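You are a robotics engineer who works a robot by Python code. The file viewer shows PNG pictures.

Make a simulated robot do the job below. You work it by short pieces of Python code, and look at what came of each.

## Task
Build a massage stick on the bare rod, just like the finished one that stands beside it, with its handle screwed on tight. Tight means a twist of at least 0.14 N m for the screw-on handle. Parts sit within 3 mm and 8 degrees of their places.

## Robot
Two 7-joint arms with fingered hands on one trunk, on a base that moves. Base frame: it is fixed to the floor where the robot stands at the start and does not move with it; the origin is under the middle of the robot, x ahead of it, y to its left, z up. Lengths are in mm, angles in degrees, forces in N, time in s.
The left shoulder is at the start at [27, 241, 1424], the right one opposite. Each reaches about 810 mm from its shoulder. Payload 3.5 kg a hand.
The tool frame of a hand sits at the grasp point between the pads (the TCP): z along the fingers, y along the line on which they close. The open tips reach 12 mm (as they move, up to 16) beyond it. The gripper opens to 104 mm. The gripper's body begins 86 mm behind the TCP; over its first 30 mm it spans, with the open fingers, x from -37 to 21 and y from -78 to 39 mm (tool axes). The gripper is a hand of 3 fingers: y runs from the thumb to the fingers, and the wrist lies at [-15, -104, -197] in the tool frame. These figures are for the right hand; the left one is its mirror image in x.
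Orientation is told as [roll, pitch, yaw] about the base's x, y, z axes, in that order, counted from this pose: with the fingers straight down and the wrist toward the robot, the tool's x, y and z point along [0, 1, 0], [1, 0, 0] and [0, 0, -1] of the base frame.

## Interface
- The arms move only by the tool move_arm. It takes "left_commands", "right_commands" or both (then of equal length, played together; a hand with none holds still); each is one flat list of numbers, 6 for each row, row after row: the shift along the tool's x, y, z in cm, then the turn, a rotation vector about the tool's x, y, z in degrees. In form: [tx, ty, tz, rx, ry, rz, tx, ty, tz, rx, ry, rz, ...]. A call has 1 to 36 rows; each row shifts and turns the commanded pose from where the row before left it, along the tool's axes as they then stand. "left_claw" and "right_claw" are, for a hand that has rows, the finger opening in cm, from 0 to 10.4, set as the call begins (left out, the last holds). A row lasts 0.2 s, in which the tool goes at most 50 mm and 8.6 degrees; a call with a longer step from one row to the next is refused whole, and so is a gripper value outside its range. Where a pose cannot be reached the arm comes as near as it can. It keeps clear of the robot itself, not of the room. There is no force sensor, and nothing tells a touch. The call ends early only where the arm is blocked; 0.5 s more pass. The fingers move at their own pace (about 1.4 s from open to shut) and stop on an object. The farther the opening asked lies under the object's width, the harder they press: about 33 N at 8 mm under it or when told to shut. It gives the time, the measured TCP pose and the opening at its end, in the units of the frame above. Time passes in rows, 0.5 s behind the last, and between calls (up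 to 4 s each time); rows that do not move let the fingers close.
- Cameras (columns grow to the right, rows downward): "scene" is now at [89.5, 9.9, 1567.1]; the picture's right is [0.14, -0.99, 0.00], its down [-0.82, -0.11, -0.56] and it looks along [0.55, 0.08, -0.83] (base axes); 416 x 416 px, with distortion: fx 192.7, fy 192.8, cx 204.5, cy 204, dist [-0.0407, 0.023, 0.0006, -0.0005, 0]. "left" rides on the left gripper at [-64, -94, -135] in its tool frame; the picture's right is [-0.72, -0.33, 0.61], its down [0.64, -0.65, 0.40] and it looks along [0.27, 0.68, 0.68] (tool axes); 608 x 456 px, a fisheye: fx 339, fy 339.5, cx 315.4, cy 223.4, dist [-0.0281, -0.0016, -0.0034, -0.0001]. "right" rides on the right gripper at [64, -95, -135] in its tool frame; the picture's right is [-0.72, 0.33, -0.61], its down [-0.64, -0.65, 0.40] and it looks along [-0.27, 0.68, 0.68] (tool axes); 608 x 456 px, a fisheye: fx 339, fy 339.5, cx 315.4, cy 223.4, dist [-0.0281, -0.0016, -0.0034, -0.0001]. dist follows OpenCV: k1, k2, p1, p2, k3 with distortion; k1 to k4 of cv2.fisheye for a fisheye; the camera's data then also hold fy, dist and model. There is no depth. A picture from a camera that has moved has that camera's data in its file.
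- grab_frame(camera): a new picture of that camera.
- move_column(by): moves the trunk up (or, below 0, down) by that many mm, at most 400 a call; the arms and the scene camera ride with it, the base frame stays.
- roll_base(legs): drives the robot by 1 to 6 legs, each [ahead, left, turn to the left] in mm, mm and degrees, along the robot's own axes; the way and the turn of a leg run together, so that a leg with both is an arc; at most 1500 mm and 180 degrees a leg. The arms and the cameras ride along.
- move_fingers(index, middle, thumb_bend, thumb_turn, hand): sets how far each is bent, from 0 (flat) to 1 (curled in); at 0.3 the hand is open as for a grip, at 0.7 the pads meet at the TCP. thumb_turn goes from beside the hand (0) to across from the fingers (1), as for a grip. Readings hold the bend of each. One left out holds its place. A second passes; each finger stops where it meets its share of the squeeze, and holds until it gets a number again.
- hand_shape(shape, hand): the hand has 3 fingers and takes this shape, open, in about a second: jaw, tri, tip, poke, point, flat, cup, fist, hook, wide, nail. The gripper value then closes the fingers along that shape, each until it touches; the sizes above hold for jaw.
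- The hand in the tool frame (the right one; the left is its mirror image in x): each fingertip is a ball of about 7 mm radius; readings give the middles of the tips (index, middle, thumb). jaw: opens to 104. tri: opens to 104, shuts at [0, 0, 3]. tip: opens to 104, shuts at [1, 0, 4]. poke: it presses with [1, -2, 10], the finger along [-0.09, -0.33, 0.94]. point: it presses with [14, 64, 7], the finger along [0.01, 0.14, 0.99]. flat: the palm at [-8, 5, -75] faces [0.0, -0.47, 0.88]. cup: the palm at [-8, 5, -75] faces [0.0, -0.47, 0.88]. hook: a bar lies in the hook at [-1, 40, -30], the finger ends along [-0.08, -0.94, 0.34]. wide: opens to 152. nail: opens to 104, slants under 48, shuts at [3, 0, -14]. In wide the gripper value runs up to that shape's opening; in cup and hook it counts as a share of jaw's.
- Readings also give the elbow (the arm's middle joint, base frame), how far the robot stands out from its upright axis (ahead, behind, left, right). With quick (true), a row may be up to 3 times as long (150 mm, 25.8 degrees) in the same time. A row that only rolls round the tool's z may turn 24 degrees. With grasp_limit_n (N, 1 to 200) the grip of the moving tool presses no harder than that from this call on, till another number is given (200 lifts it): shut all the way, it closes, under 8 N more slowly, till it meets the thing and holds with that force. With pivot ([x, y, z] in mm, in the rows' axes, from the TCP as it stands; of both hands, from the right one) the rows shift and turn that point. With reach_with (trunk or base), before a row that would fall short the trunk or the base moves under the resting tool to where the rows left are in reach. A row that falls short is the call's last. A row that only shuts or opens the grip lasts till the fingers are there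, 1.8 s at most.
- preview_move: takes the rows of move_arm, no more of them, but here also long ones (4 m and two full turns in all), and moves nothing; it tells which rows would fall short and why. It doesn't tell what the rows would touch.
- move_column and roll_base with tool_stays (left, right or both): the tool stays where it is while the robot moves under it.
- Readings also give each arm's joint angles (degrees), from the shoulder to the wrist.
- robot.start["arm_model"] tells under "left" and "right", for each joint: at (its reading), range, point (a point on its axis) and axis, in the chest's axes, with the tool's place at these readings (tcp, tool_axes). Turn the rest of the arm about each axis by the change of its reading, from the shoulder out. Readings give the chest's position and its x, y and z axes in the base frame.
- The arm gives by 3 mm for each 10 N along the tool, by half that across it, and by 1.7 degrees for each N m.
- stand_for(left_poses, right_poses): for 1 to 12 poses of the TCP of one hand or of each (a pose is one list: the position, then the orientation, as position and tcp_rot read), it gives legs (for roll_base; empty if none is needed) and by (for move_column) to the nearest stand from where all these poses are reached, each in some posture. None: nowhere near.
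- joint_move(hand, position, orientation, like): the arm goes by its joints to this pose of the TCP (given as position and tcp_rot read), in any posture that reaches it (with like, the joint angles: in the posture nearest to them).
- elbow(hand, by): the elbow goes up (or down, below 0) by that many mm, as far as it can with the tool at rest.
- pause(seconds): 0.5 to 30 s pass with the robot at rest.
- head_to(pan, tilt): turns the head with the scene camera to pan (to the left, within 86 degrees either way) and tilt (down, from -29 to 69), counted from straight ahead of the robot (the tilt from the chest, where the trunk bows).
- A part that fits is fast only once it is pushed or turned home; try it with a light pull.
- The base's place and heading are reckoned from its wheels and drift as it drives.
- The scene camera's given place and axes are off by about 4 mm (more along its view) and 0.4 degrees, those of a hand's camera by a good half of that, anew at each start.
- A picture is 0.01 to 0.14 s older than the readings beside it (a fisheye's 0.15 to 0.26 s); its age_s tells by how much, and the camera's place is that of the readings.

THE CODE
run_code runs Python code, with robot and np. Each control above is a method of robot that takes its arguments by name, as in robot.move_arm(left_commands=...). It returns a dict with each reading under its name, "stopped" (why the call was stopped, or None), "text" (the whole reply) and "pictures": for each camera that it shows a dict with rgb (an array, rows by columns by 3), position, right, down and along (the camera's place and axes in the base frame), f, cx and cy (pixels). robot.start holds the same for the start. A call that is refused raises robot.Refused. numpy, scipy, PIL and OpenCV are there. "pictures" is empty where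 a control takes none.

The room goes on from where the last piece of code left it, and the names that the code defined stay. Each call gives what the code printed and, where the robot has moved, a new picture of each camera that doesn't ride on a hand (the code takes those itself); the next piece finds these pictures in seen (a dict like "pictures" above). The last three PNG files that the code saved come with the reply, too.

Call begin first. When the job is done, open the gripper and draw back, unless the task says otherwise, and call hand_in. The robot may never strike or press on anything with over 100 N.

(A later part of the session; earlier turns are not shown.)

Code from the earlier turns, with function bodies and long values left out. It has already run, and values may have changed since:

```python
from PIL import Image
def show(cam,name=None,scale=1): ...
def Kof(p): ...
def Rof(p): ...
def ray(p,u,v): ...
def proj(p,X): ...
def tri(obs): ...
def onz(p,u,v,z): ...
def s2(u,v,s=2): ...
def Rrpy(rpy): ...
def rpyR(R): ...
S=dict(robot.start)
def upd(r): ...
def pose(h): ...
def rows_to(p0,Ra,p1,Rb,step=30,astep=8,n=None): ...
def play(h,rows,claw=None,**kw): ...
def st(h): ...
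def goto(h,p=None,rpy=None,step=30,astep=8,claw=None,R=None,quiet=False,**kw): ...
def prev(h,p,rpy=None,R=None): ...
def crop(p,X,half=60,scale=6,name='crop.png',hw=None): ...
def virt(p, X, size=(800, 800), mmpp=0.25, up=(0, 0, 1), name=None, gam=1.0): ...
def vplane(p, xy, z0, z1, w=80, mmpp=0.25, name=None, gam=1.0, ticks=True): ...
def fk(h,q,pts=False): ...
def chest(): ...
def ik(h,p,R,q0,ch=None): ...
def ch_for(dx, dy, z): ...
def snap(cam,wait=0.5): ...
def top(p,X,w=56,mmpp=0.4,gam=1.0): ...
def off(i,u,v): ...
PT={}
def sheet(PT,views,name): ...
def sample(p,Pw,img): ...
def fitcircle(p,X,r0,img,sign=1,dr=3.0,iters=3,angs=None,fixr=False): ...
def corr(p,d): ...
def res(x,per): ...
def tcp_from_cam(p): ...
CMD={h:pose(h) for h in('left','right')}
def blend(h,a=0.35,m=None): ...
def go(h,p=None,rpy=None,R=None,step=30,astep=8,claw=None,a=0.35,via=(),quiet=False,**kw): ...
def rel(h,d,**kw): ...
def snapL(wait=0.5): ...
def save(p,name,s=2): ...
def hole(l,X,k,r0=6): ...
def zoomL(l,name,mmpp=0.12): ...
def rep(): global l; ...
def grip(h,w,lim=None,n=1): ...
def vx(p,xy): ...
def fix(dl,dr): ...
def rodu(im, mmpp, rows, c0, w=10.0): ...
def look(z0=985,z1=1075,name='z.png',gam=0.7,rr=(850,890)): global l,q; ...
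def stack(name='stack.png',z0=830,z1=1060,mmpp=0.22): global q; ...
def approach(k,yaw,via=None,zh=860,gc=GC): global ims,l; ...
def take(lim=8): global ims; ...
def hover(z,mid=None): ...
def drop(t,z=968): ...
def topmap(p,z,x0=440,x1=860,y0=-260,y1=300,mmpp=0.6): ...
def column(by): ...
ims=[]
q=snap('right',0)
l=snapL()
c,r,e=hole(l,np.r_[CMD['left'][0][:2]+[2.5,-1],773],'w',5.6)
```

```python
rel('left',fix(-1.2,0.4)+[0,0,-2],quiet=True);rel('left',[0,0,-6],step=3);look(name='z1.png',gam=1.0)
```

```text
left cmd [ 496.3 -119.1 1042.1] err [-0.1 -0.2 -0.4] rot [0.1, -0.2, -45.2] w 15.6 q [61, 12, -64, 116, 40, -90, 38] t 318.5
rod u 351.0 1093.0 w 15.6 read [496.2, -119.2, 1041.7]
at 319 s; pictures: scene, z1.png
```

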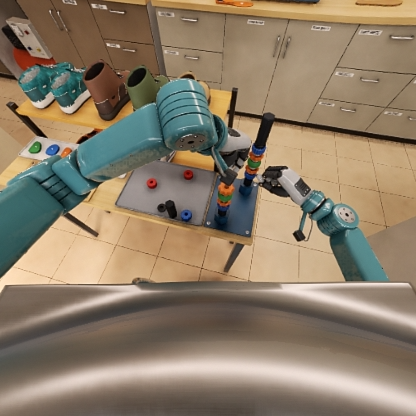

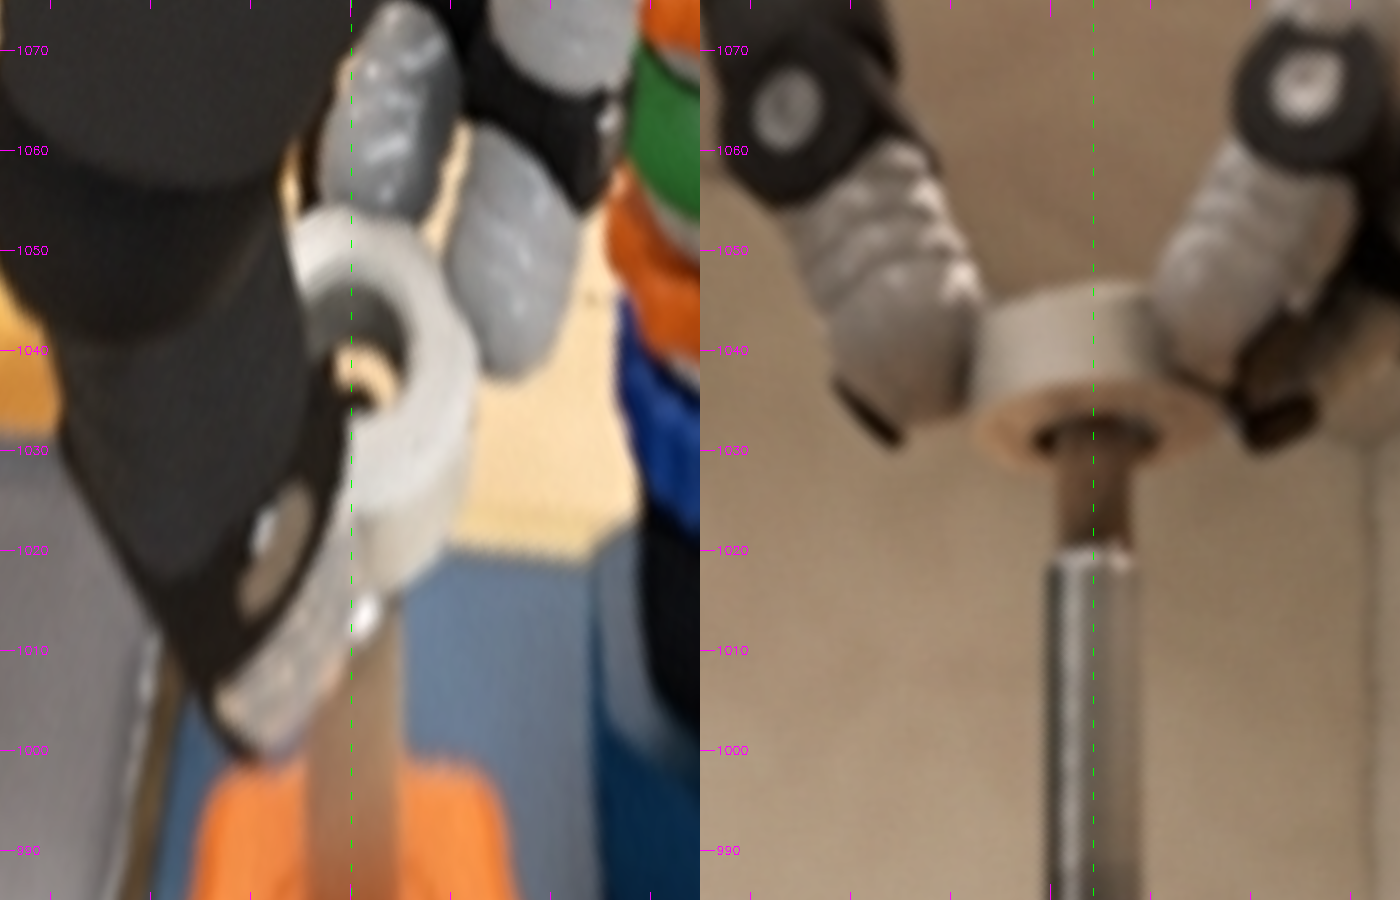

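```python
rel('left',fix(0,0.2)+[0,0,-24],step=3);look(z0=960,z1=1050,name='z1.png',gam=1.0,rr=(560,600))
```

```text
left cmd [ 496.1 -119.1 1018.1] err [-0.2 -1.7 -0.6] rot [0.1, -0.1, -45.2] w 15.6 q [59, 13, -66, 115, 37, -87, 38] t 321.3
rod u 368.0 1094.0 w 15.6 read [495.9, -120.8, 1017.5]
at 322 s; pictures: scene, z1.png
```

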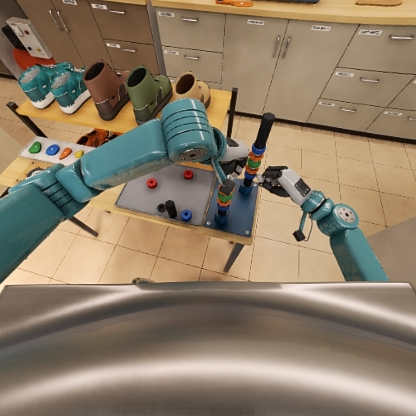

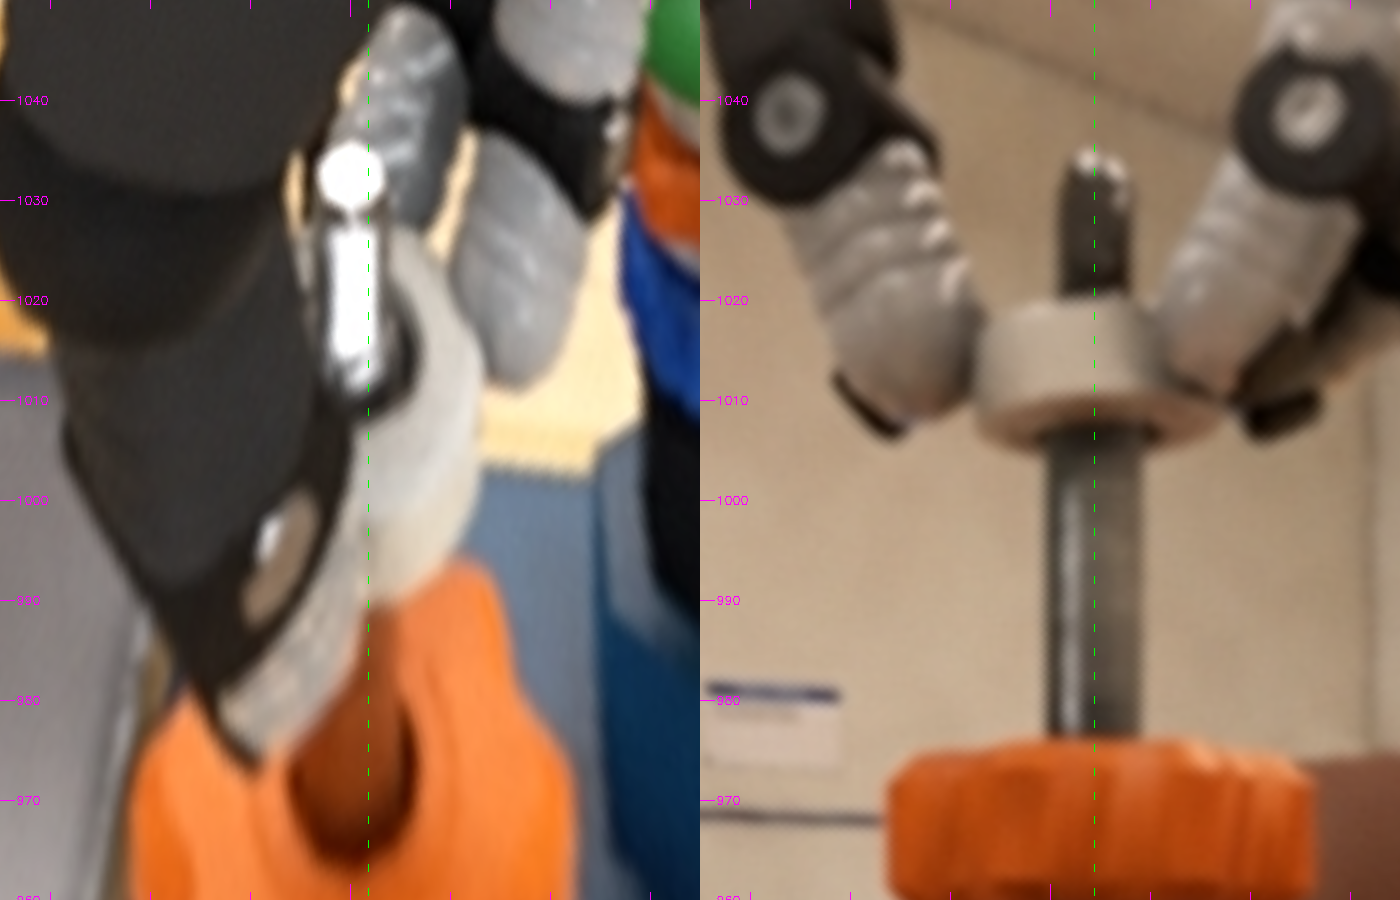

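```python
drop('w',991)
go('left',[560,60,930],[0,0,-30],via=[([560,20,1075],None)],claw=5.4);la=snapL()
go('left',[620,40,900],[0,0,-70]);lb=snapL()
Image.fromarray(np.vstack([np.hstack([topmap(p,z,x0=455,x1=580,y0=-50,y1=130,mmpp=0.35) for z in(767,772,853)]) for p in(la,lb)])).save('map.png')
print(la['position'],lb['position'])
```

```text
left cmd [ 496.1 -119.1  991. ] err [0.4 0.1 0.5] rot [0.1, -0.2, -45.2] w 15.6 q [56, 14, -68, 113, 34, -83, 37] t 323.0
left cmd [ 496.1 -119.1 1075. ] err [ 0.6  0.9 -0.3] rot [0.1, -0.2, -45.2] w 38.5 q [65, 10, -61, 116, 44, -94, 39] t 326.3
left cmd [560.  60. 930.] err [-1.3 -0.6  0. ] rot [0.2, -0.3, -29.9] w 53.3 q [42, 38, -55, 114, 35, -70, 30] t 329.7
left cmd [620.  40. 900.] err [0.1 0.7 0.2] rot [-0.2, 0.1, -70.0] w 53.3 q [55, 29, -60, 78, 76, -60, -36] t 331.7
[ 445.42970488   53.15995688 1062.67035733] [ 529.85066083  108.47828461 1032.86498951]
at 332 s; pictures: scene, stack.png, map.png
```

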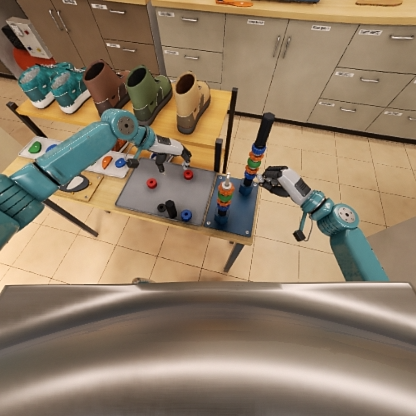

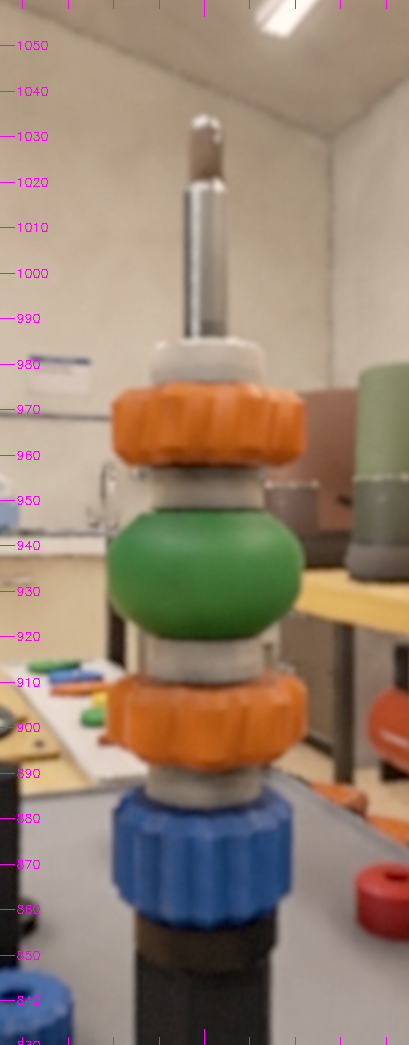

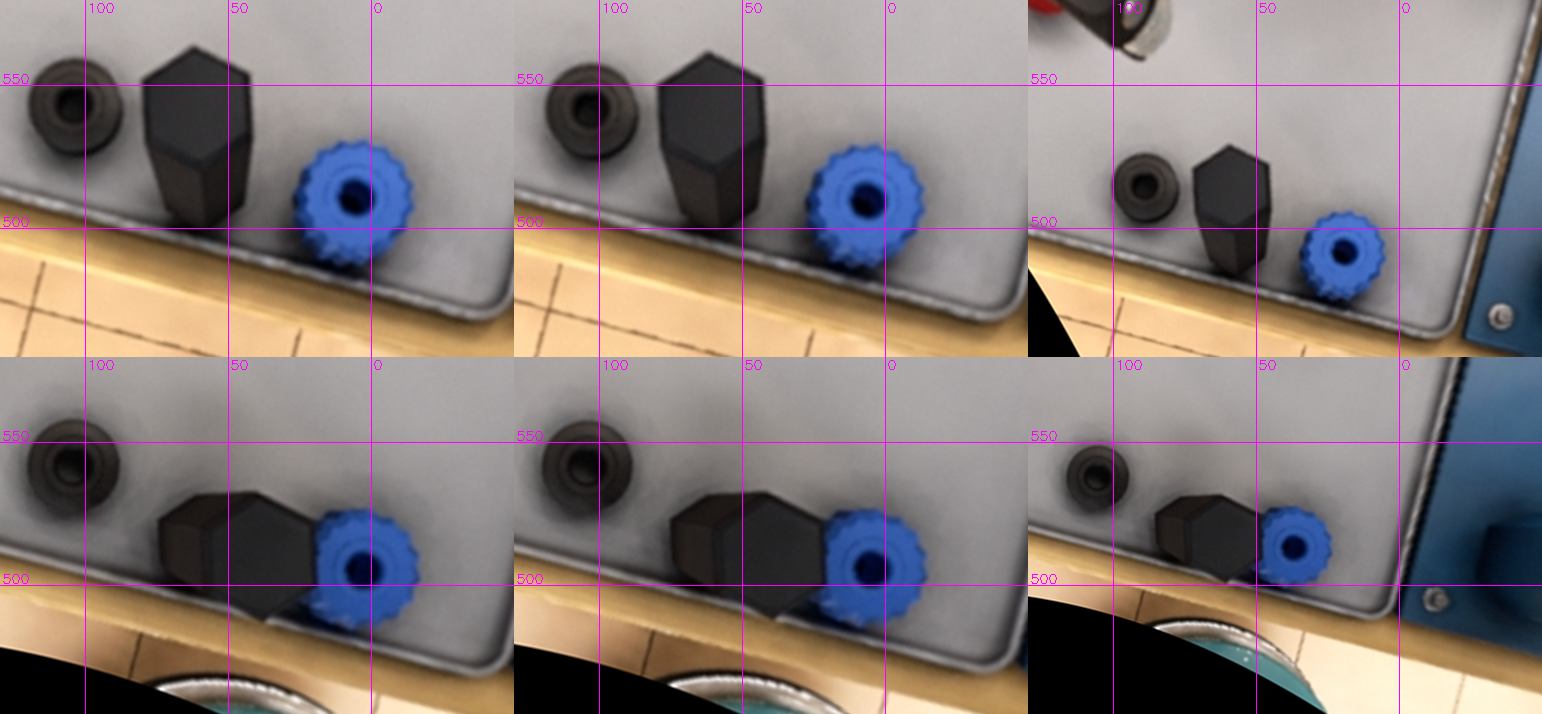

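```python
c,r,e=hole(la,np.r_[PT['b1'][:2],787],'b',5.7);print(c,r,e)
rp=[4,0,-35];R=Rrpy(rp);XB=np.r_[c[:2],781];PG=XB-R@[2,0.5,3.5];print(PG)
go('left',PG+[0,0,110],rp,via=[([570,20,900],[2,0,-50])])
go('left',PG+[0,0,25],rp,step=10)
l=snapL();q=snap('right',0);c,r,e=hole(l,np.r_[XB[:2],787],'b',5.7);tt,Rt=tcp_from_cam(l['raw']);print(c,r,e,tt)
save(l,'left.png');virt(q,[506,20,830],size=(800,900),mmpp=0.2,name='z1.png',gam=0.6)
```

```text
[506.46344478   8.55443521 787.        ] 5.7460190476680495 0.12920994104484418
[504.76947294   7.00691612 784.35196123]
left cmd [504.8   7.  894.4] err [1.1 0.9 0.1] rot [4.2, -0.4, -34.7] w 53.3 q [37, 32, -63, 119, 20, -73, 35] t 333.8
left cmd [504.8   7.  809.4] err [-0.4 -0.5  0.4] rot [4.3, -0.1, -34.9] w 53.3 q [31, 30, -66, 106, 13, -60, 34] t 336.0
[505.73061284  10.40432884 787.        ] 5.917750540486547 0.4115041386513653 [504.540583     8.42317828 809.93665319]
at 337 s; pictures: scene, left.png, z1.png
```

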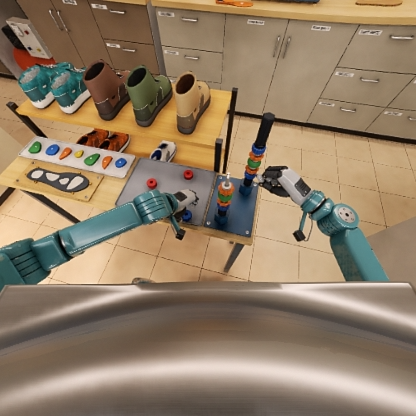

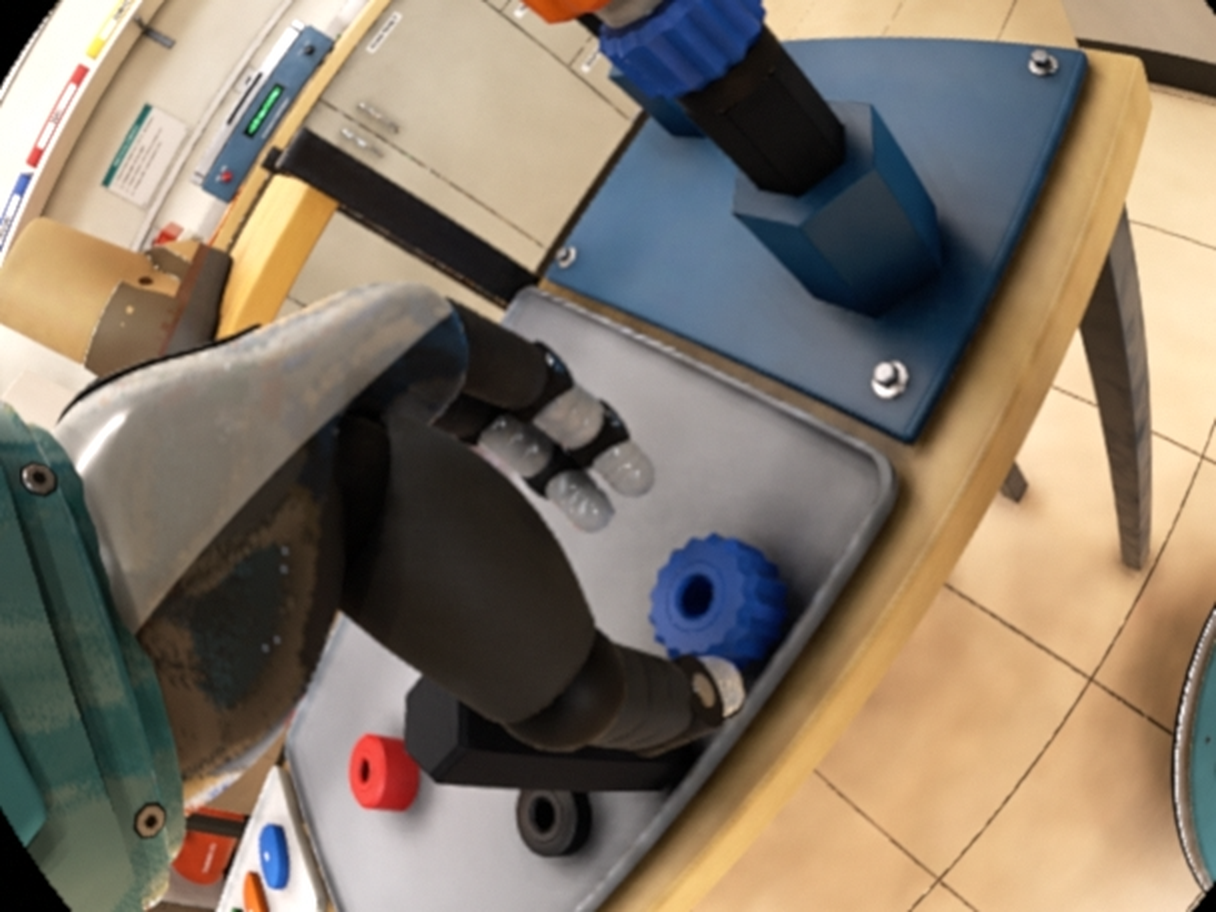

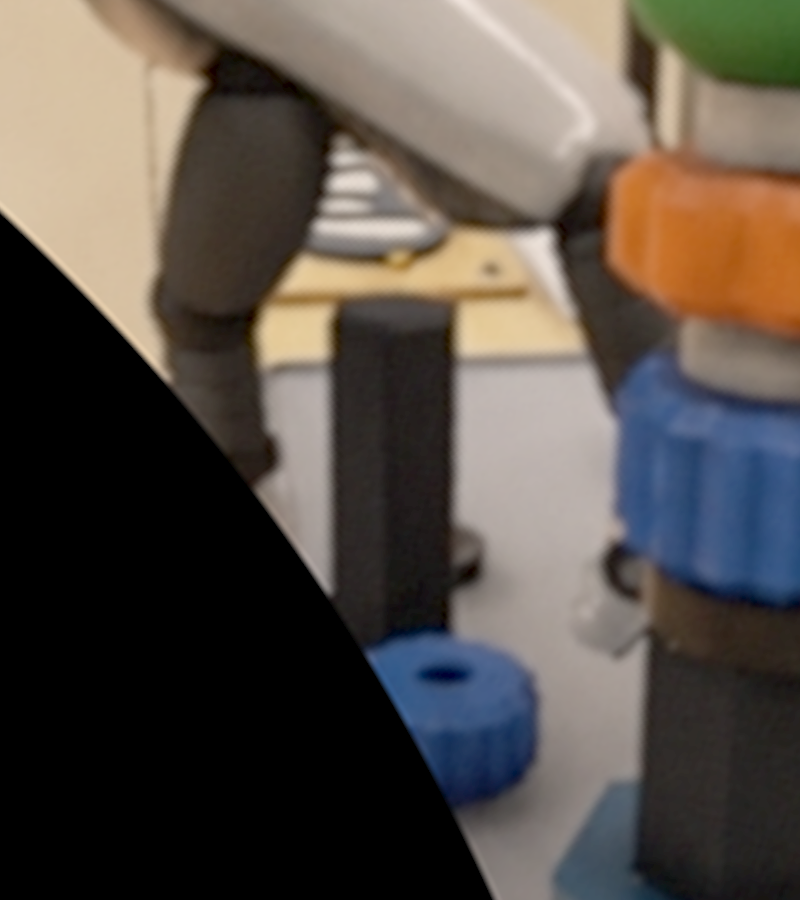

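```python
ims=[];vs=[]
for z in(796,784.5):
    rel('left',[0,0,z-CMD['left'][0][2]],step=3);rep();q=snap('right',0);vs.append(virt(q,[506,20,830],size=(700,800),mmpp=0.2,gam=0.6)['rgb'])
Image.fromarray(np.hstack(ims)).save('z.png');Image.fromarray(np.hstack(vs)).save('z1.png')
```

```text
left cmd [504.6   6.8 796. ] err [ 0.3  0.1 -1.6] rot [4.2, -0.1, -34.9] w 53.3 q [30, 29, -66, 103, 12, -57, 34] t 337.8
cmd [504.6   6.8 796. ] read [504.9, 6.7, 794.6] cam [504.4   7.5 796.3] [[-5.8, 34.6, 4.0], [10.0, 33.9, 4.0], [-0.8, -35.4, 2.9]] [0.5, 0.49, 0.5, 1.0] 53.3
left cmd [504.6   6.8 784.5] err [1.2 1.2 0.2] rot [4.3, -0.1, -34.9] w 53.3 q [29, 29, -66, 101, 11, -55, 34] t 339.4
cmd [504.6   6.8 784.5] read [505.6, 7.9, 784.8] cam [506.3   8.1 784.5] [[-5.8, 34.6, 4.0], [10.0, 33.9, 4.0], [-0.8, -35.4, 2.9]] [0.5, 0.49, 0.5, 1.0] 53.3
at 340 s; pictures: scene, z.png, z1.png
```

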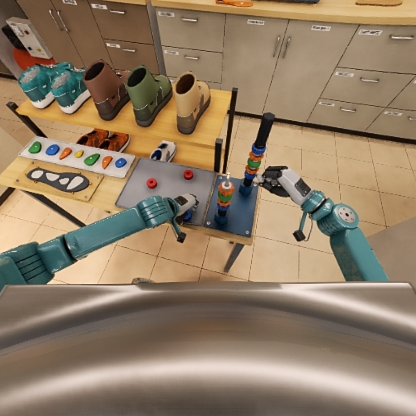

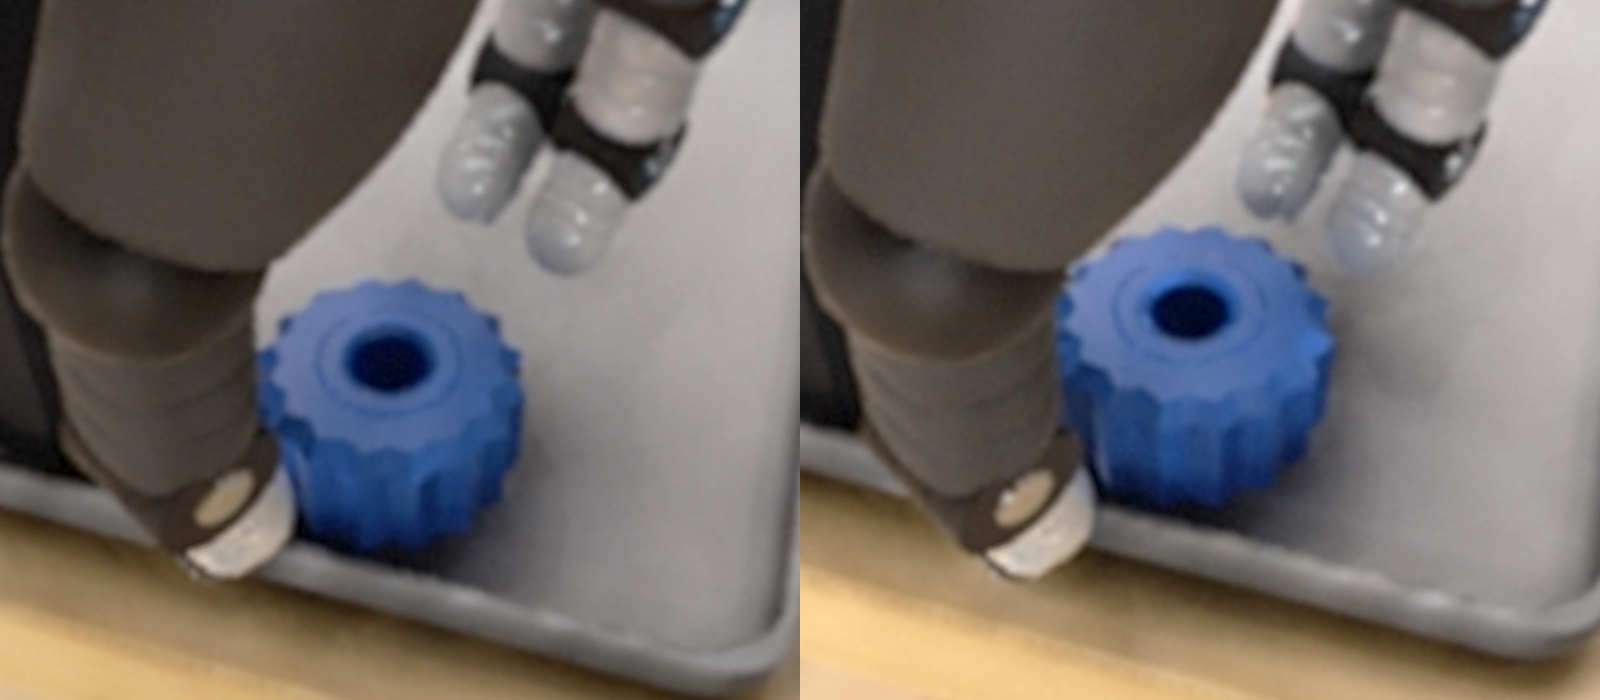

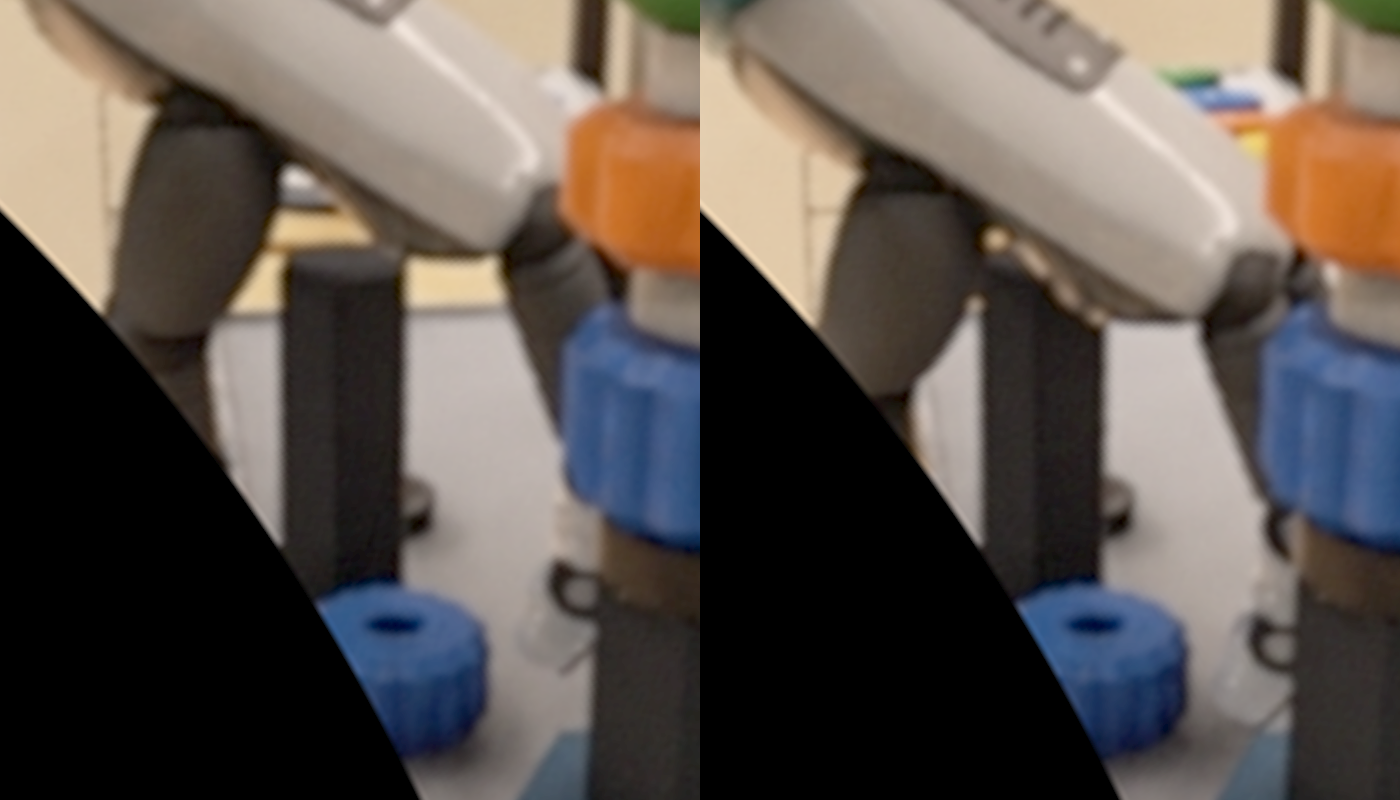

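```python
take(10)
assert S['left_width']>25
p=CMD['left'][0]
go('left',[497,-118.3,1062],[4,0,-45],via=[(np.r_[p[:2],900],None),([515,5,1082],[4,0,-45]),([499,-108,1082],None)],step=25)
look(name='z1.png',gam=0.8,z0=995,z1=1085,rr=(770,810))
```

```text
cmd [504.6   6.8 784.5] read [505.7, 8.0, 785.0] cam [506.3   8.1 784.7] [[-6.1, 21.6, 5.1], [10.6, 22.8, 3.8], [0.0, -24.6, 3.1]] [0.58, 0.58, 0.57, 1.0] 31.5
left cmd [504.6   6.8 824.5] err [ 0.3 -0.4 -0.5] rot [4.0, 0.2, -34.9] w 31.6 q [33, 31, -66, 108, 15, -62, 34] t 343.6
cmd [504.6   6.8 824.5] read [505.0, 6.5, 824.0] cam [504.    7.9 824.5] [[-6.1, 21.6, 5.1], [10.6, 22.8, 3.8], [0.0, -24.6, 3.1]] [0.58, 0.58, 0.57, 1.0] 31.6
left cmd [ 497.  -118.3 1062. ] err [ 1.2  0.7 -1.1] rot [3.9, 0.1, -45.0] w 31.5 q [66, 10, -65, 116, 41, -94, 40] t 348.0
rod u 348.0 1095.0 w 31.5 read [498.3, -117.3, 1061.1]
at 349 s; pictures: scene, z.png, z1.png
```

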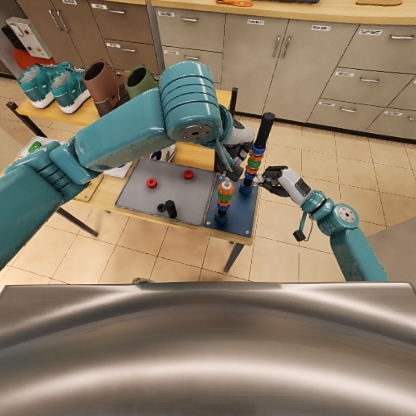

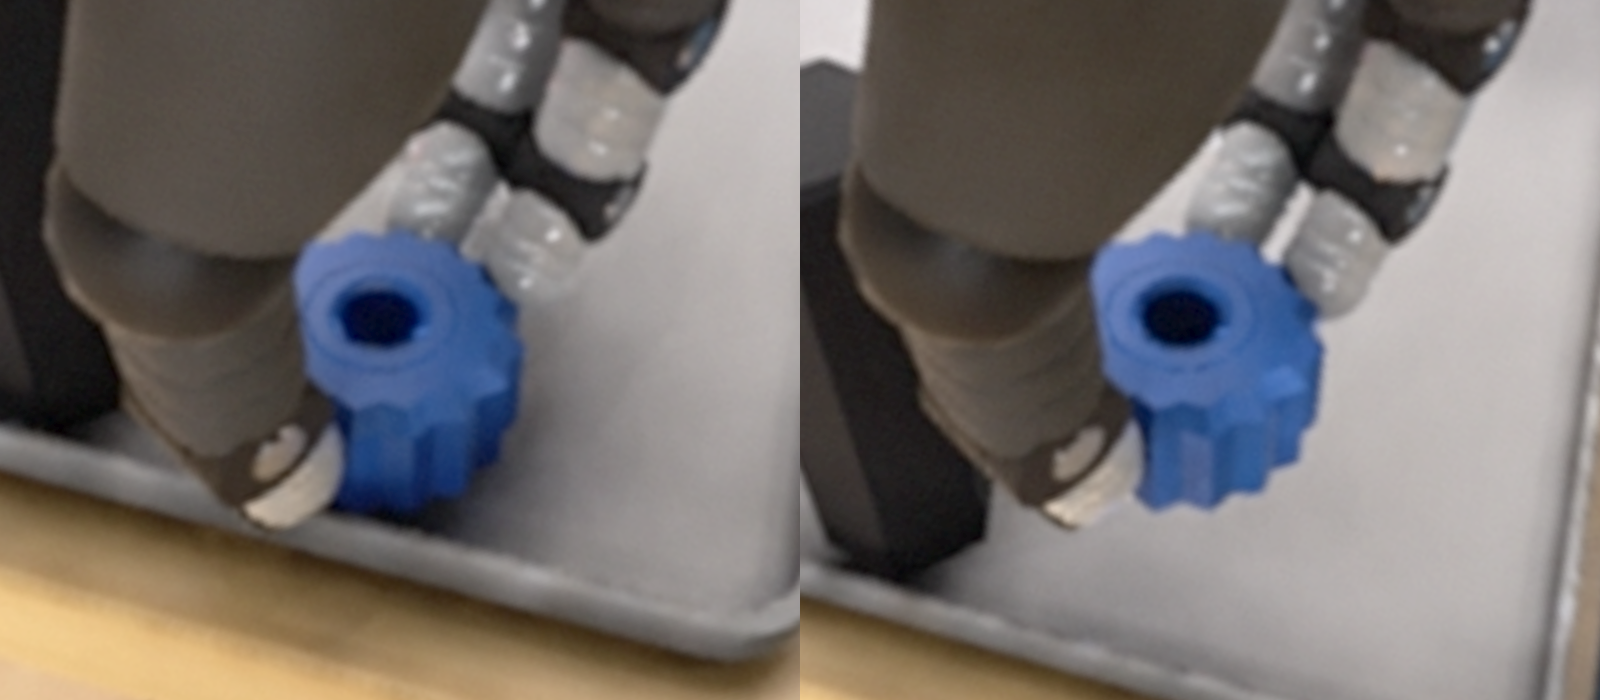

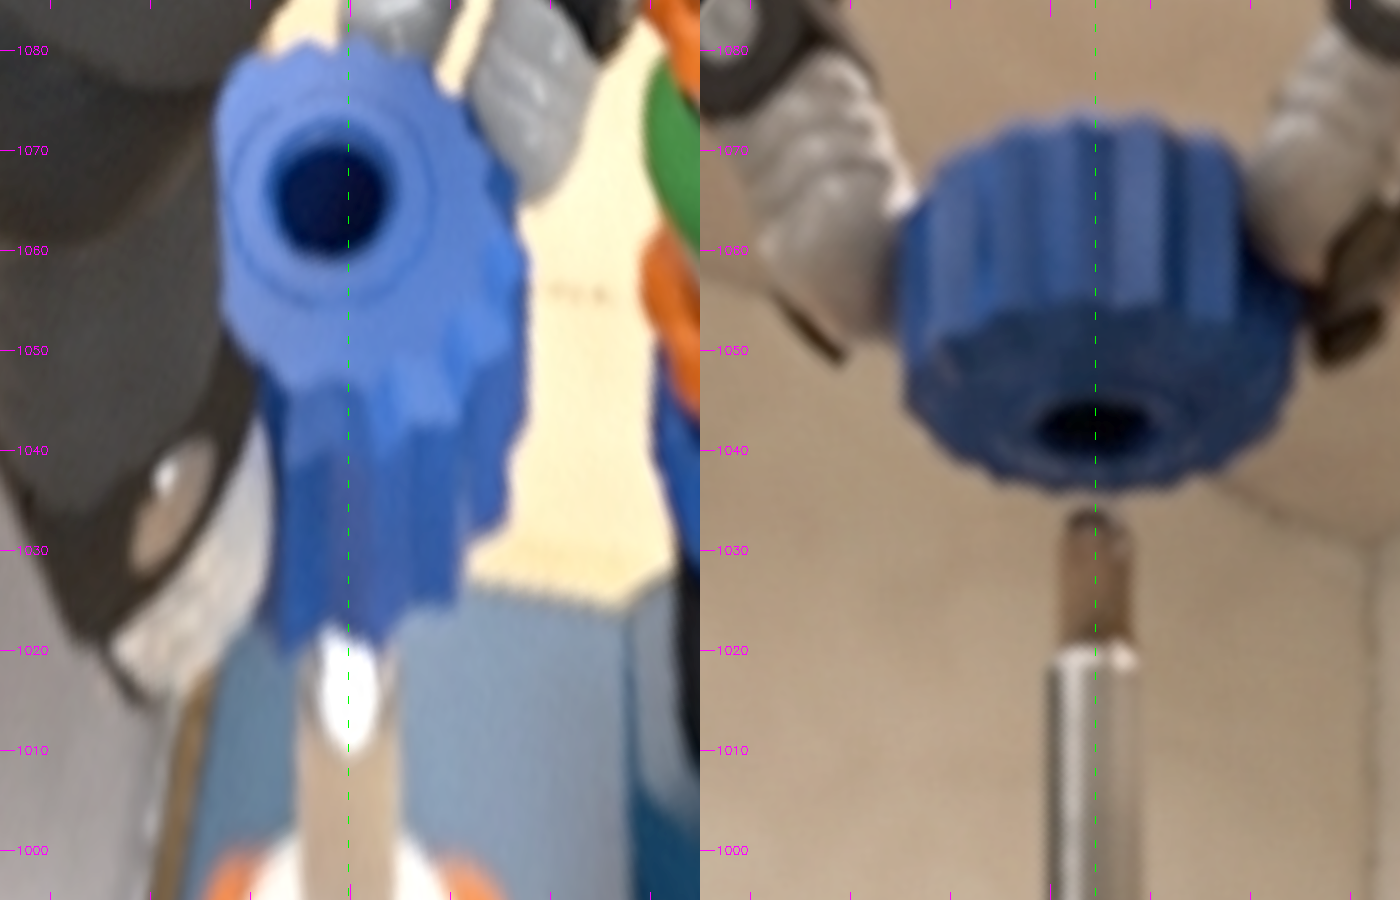

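```python
rel('left',fix(-1.7,0.0)+[0,0,-3],quiet=True);rel('left',[0,0,-6],step=3);look(name='z1.png',gam=0.8,z0=995,z1=1085,rr=(790,830))
```

```text
left cmd [ 496.4 -119.6 1052.6] err [ 1.2 -0.8 -0.2] rot [3.9, 0.0, -45.0] w 31.5 q [65, 10, -66, 116, 40, -93, 40] t 349.7
rod u 356.0 1094.0 w 31.5 read [497.6, -120.3, 1052.4]
at 350 s; pictures: scene, z1.png
```

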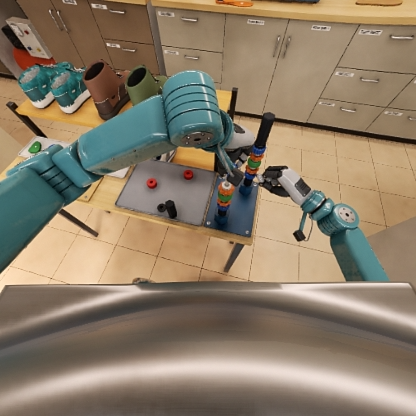

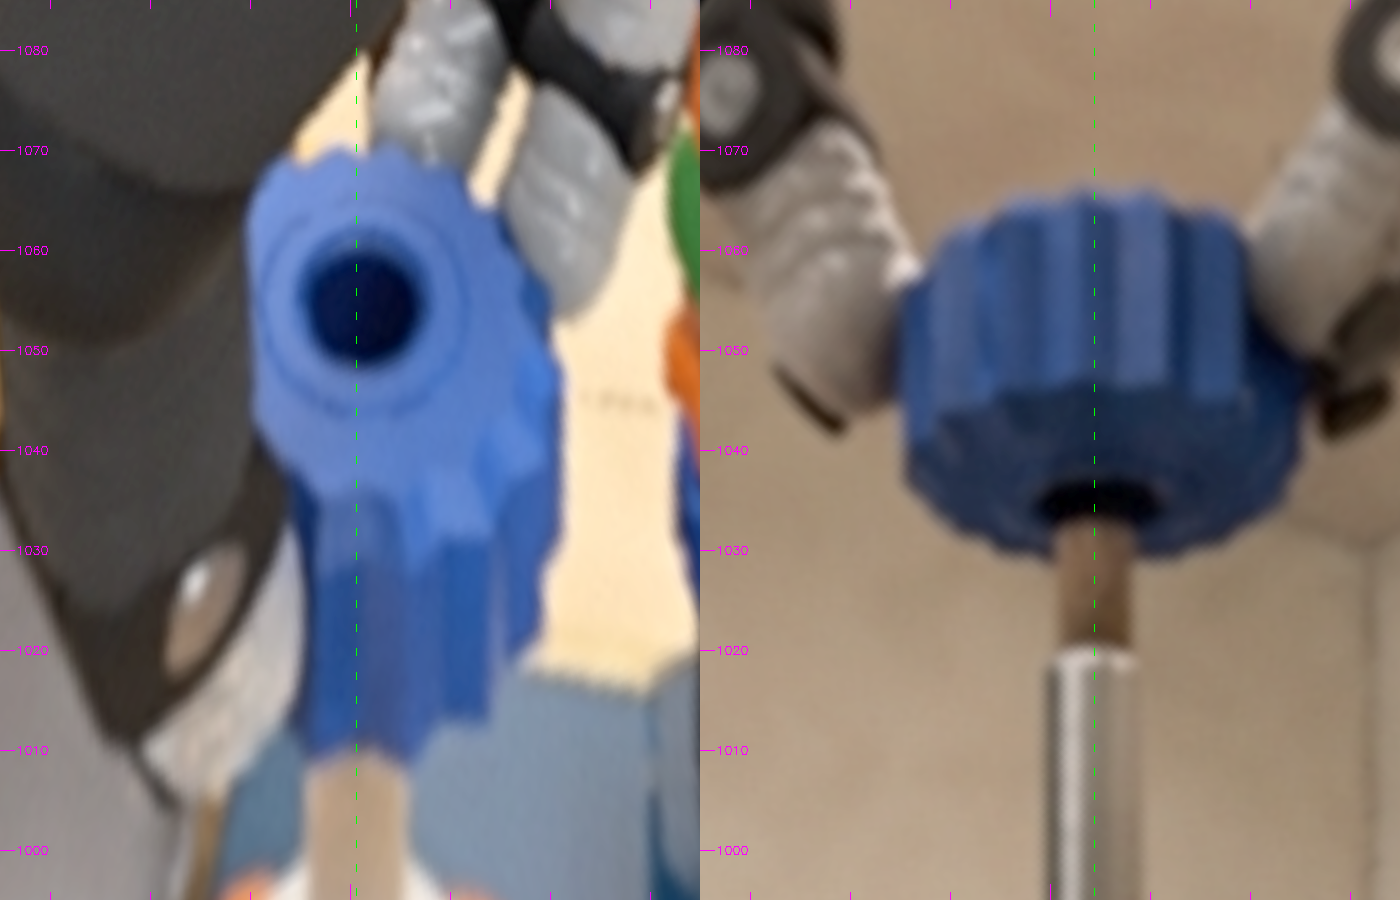

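```python
rel('left',fix(0.6,0.4)+[0,0,-3],quiet=True)
rel('left',[0,0,-32],step=3);look(z0=960,z1=1050,name='z1.png',gam=0.9,rr=(560,600))
```

```text
left cmd [ 496.3 -119.  1017.6] err [ 0.6 -1.2 -1. ] rot [3.9, 0.0, -45.0] w 30.0 q [61, 12, -69, 115, 35, -89, 39] t 353.3
rod u 345.0 1094.0 w 30.0 read [497.1, -120.2, 1016.8]
at 354 s; pictures: scene, z1.png
```

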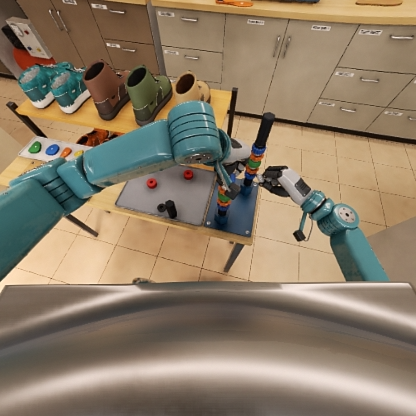

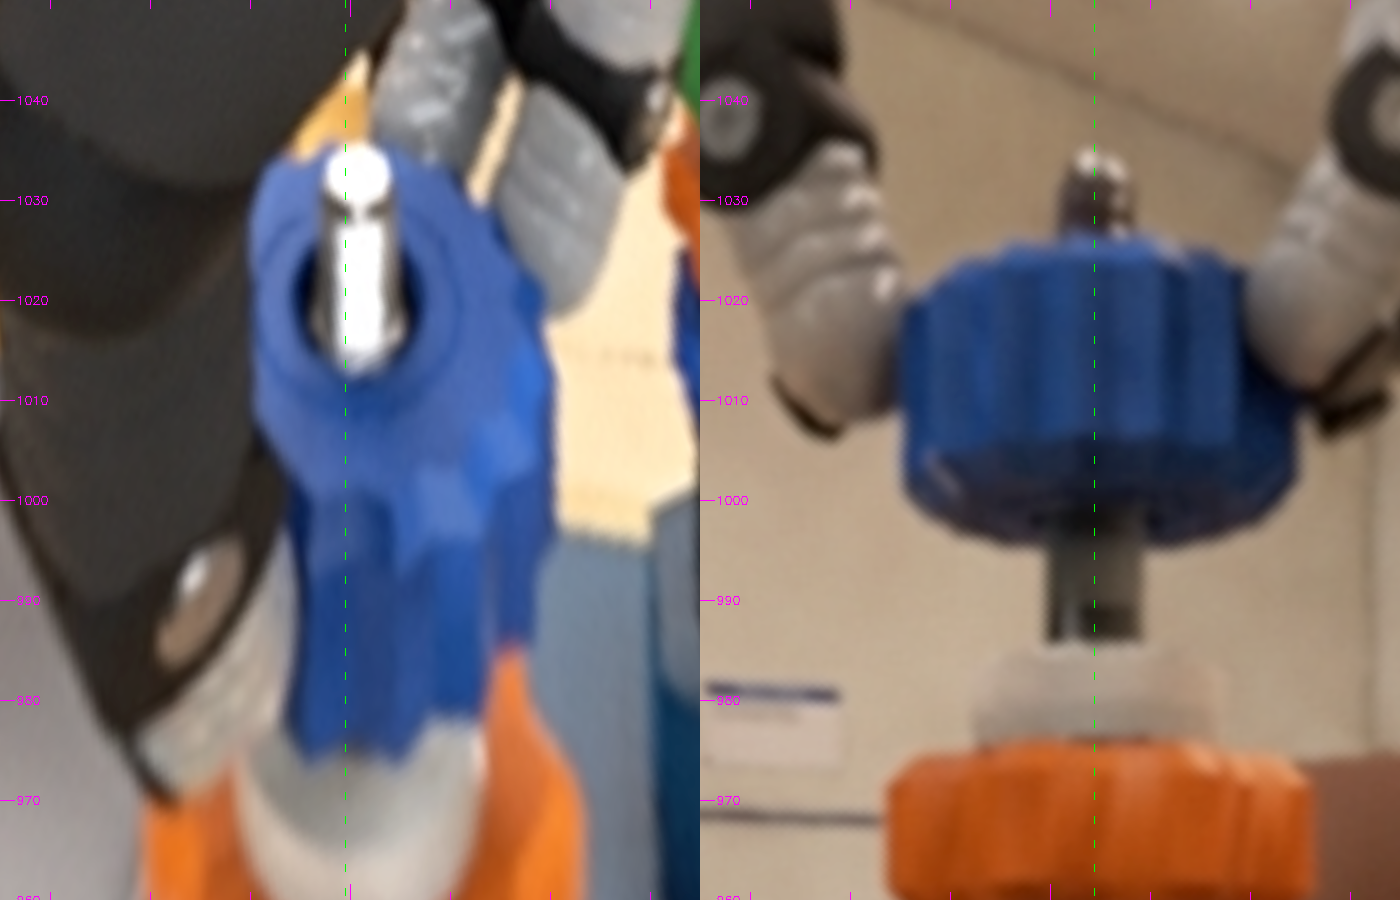

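```python
drop('b',1005.5)
c,r,e=hole(la,np.r_[PT['k1'][:2],772.5],'k',6.9);print(c,r,e)
rp=[-2,0,-42];R=Rrpy(rp);XK=np.r_[c[:2],771.5];PG=XK-R@[2,0.5,4.5];print(PG)
go('left',PG+[0,0,120],rp,via=[([540,90,1075],rp)],claw=4.3)
go('left',PG+[0,0,20],rp,step=10)
l=snapL();q=snap('right',0);c,r,e=hole(l,np.r_[XK[:2],772.5],'k',6.9);tt,Rt=tcp_from_cam(l['raw']);print(c,r,e,tt)
save(l,'left.png')
```

```text
left cmd [ 496.3 -119.  1005.5] err [1.6 0.  0.8] rot [3.9, 0.0, -45.0] w 30.0 q [60, 12, -70, 114, 34, -87, 39] t 354.8
left cmd [ 496.3 -119.  1075. ] err [-0.8 -0.2  0.1] rot [3.9, 0.0, -45.0] w 48.8 q [69, 10, -66, 116, 43, -94, 41] t 358.0
[541.64984545 103.21788657 772.5       ] 6.676056571185808 0.18484942831990525
[540.0459125  102.18377684 776.06705771]
left cmd [540.  102.2 896.1] err [ 1.5  0.4 -0.2] rot [-2.0, 0.0, -42.1] w 43.5 q [38, 48, -54, 111, 50, -55, 10] t 361.6
left cmd [540.  102.2 796.1] err [-1.2 -0.5 -1.9] rot [-2.0, 0.0, -42.1] w 43.5 q [32, 42, -58, 96, 46, -42, 3] t 364.0
[544.26743439 104.46688777 772.5       ] 7.101678776376745 0.12717114242631375 [540.06531977 103.70865686 795.61839022]
at 364 s; pictures: scene, stack.png, left.png
```

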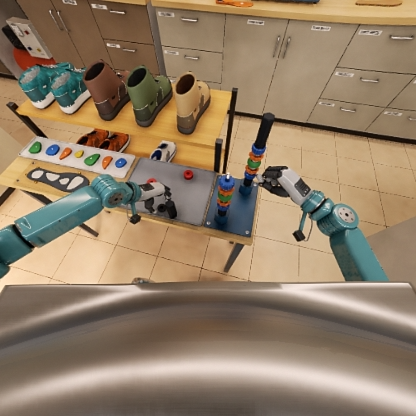

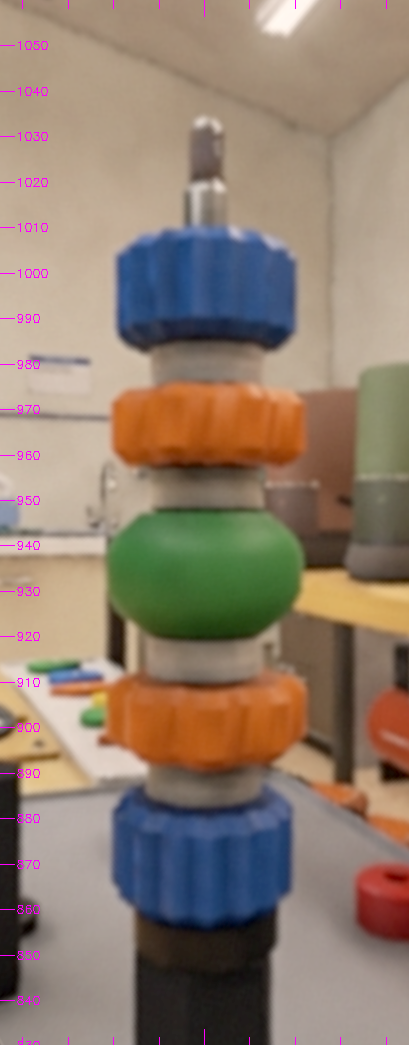

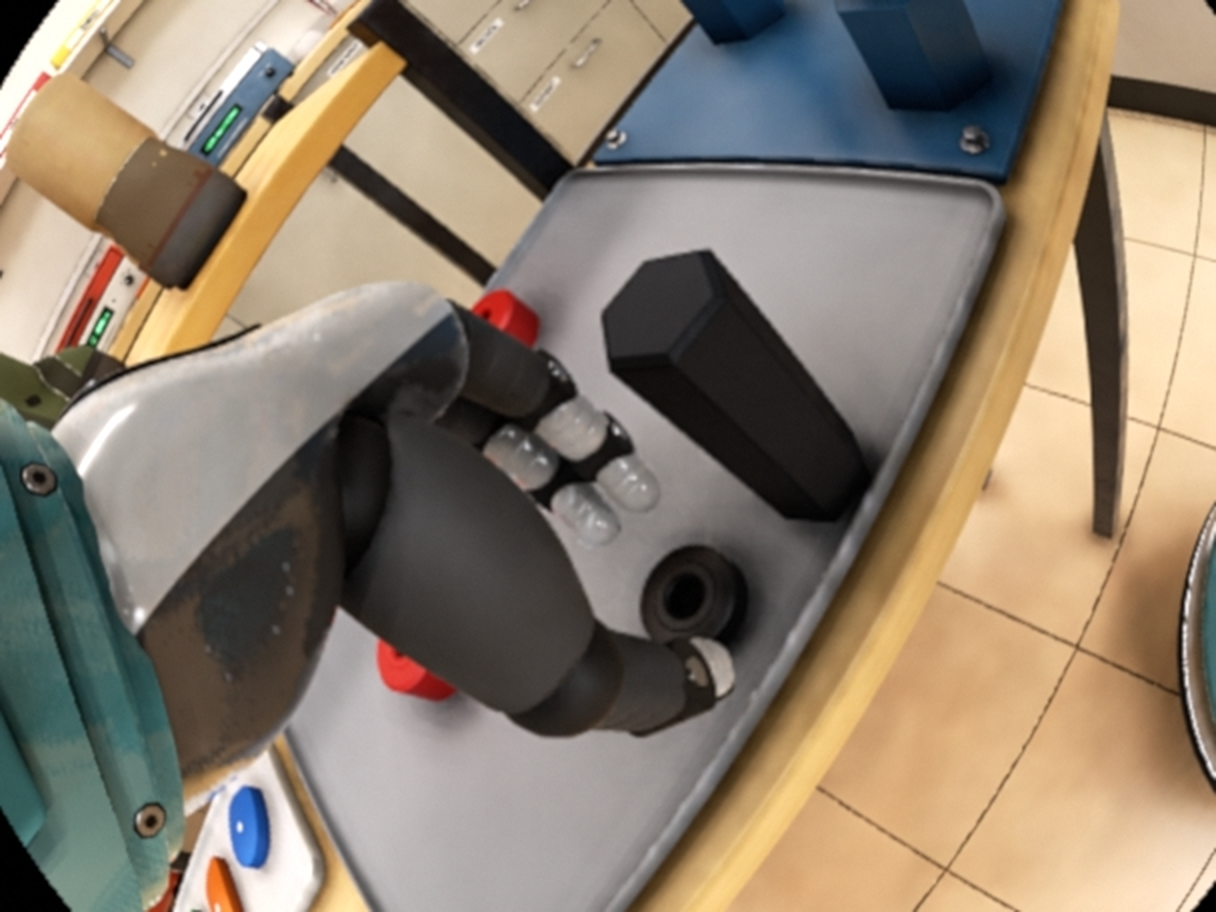

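```python
ims=[];rel('left',[1.8,0.3,784-CMD['left'][0][2]],step=4);rep()
c,r,e=hole(l,np.r_[XK[:2],772.5],'k',6.9);tt,Rt=tcp_from_cam(l['raw']);print(c,r,e,tt)
rel('left',[0,0,776.0-CMD['left'][0][2]],step=3);rep()
c,r,e=hole(l,np.r_[XK[:2],772.5],'k',6.9);tt,Rt=tcp_from_cam(l['raw']);print(c,r,e,tt,Rt.T@(c-tt))
Image.fromarray(np.hstack(ims)).save('z.png')
```

```text
left cmd [541.4 102.3 784. ] err [-0.3  1.  -0.4] rot [-2.0, 0.0, -42.1] w 43.5 q [32, 41, -58, 93, 46, -40, 2] t 365.4
cmd [541.4 102.3 784. ] read [541.2, 103.3, 783.9] cam [541.1 102.6 783.8] [[-6.1, 27.6, 3.8], [10.8, 28.7, 3.7], [-0.1, -28.8, 3.3]] [0.54, 0.54, 0.53, 1.0] 43.5
[542.61924455 102.54164584 772.5       ] 7.137465893482307 0.0870371589755895 [541.05948269 102.63637679 783.79685807]
left cmd [541.4 102.3 776. ] err [0.8 0.1 0.1] rot [-2.0, 0.1, -42.1] w 42.5 q [31, 40, -58, 91, 46, -39, 1] t 367.0
cmd [541.4 102.3 776. ] read [541.9, 102.2, 775.8] cam [541.  103.7 777.6] [[-6.1, 27.6, 3.8], [11.0, 27.8, 4.1], [0.1, -28.5, 3.1]] [0.54, 0.54, 0.54, 1.0] 42.7
[543.01660926 103.58896192 772.5       ] 7.242601874153439 0.10898999973987467 [540.96188415 103.66660347 777.57814335] [1.50395535 1.59382298 5.02096997]
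at 368 s; pictures: scene, z.png
```

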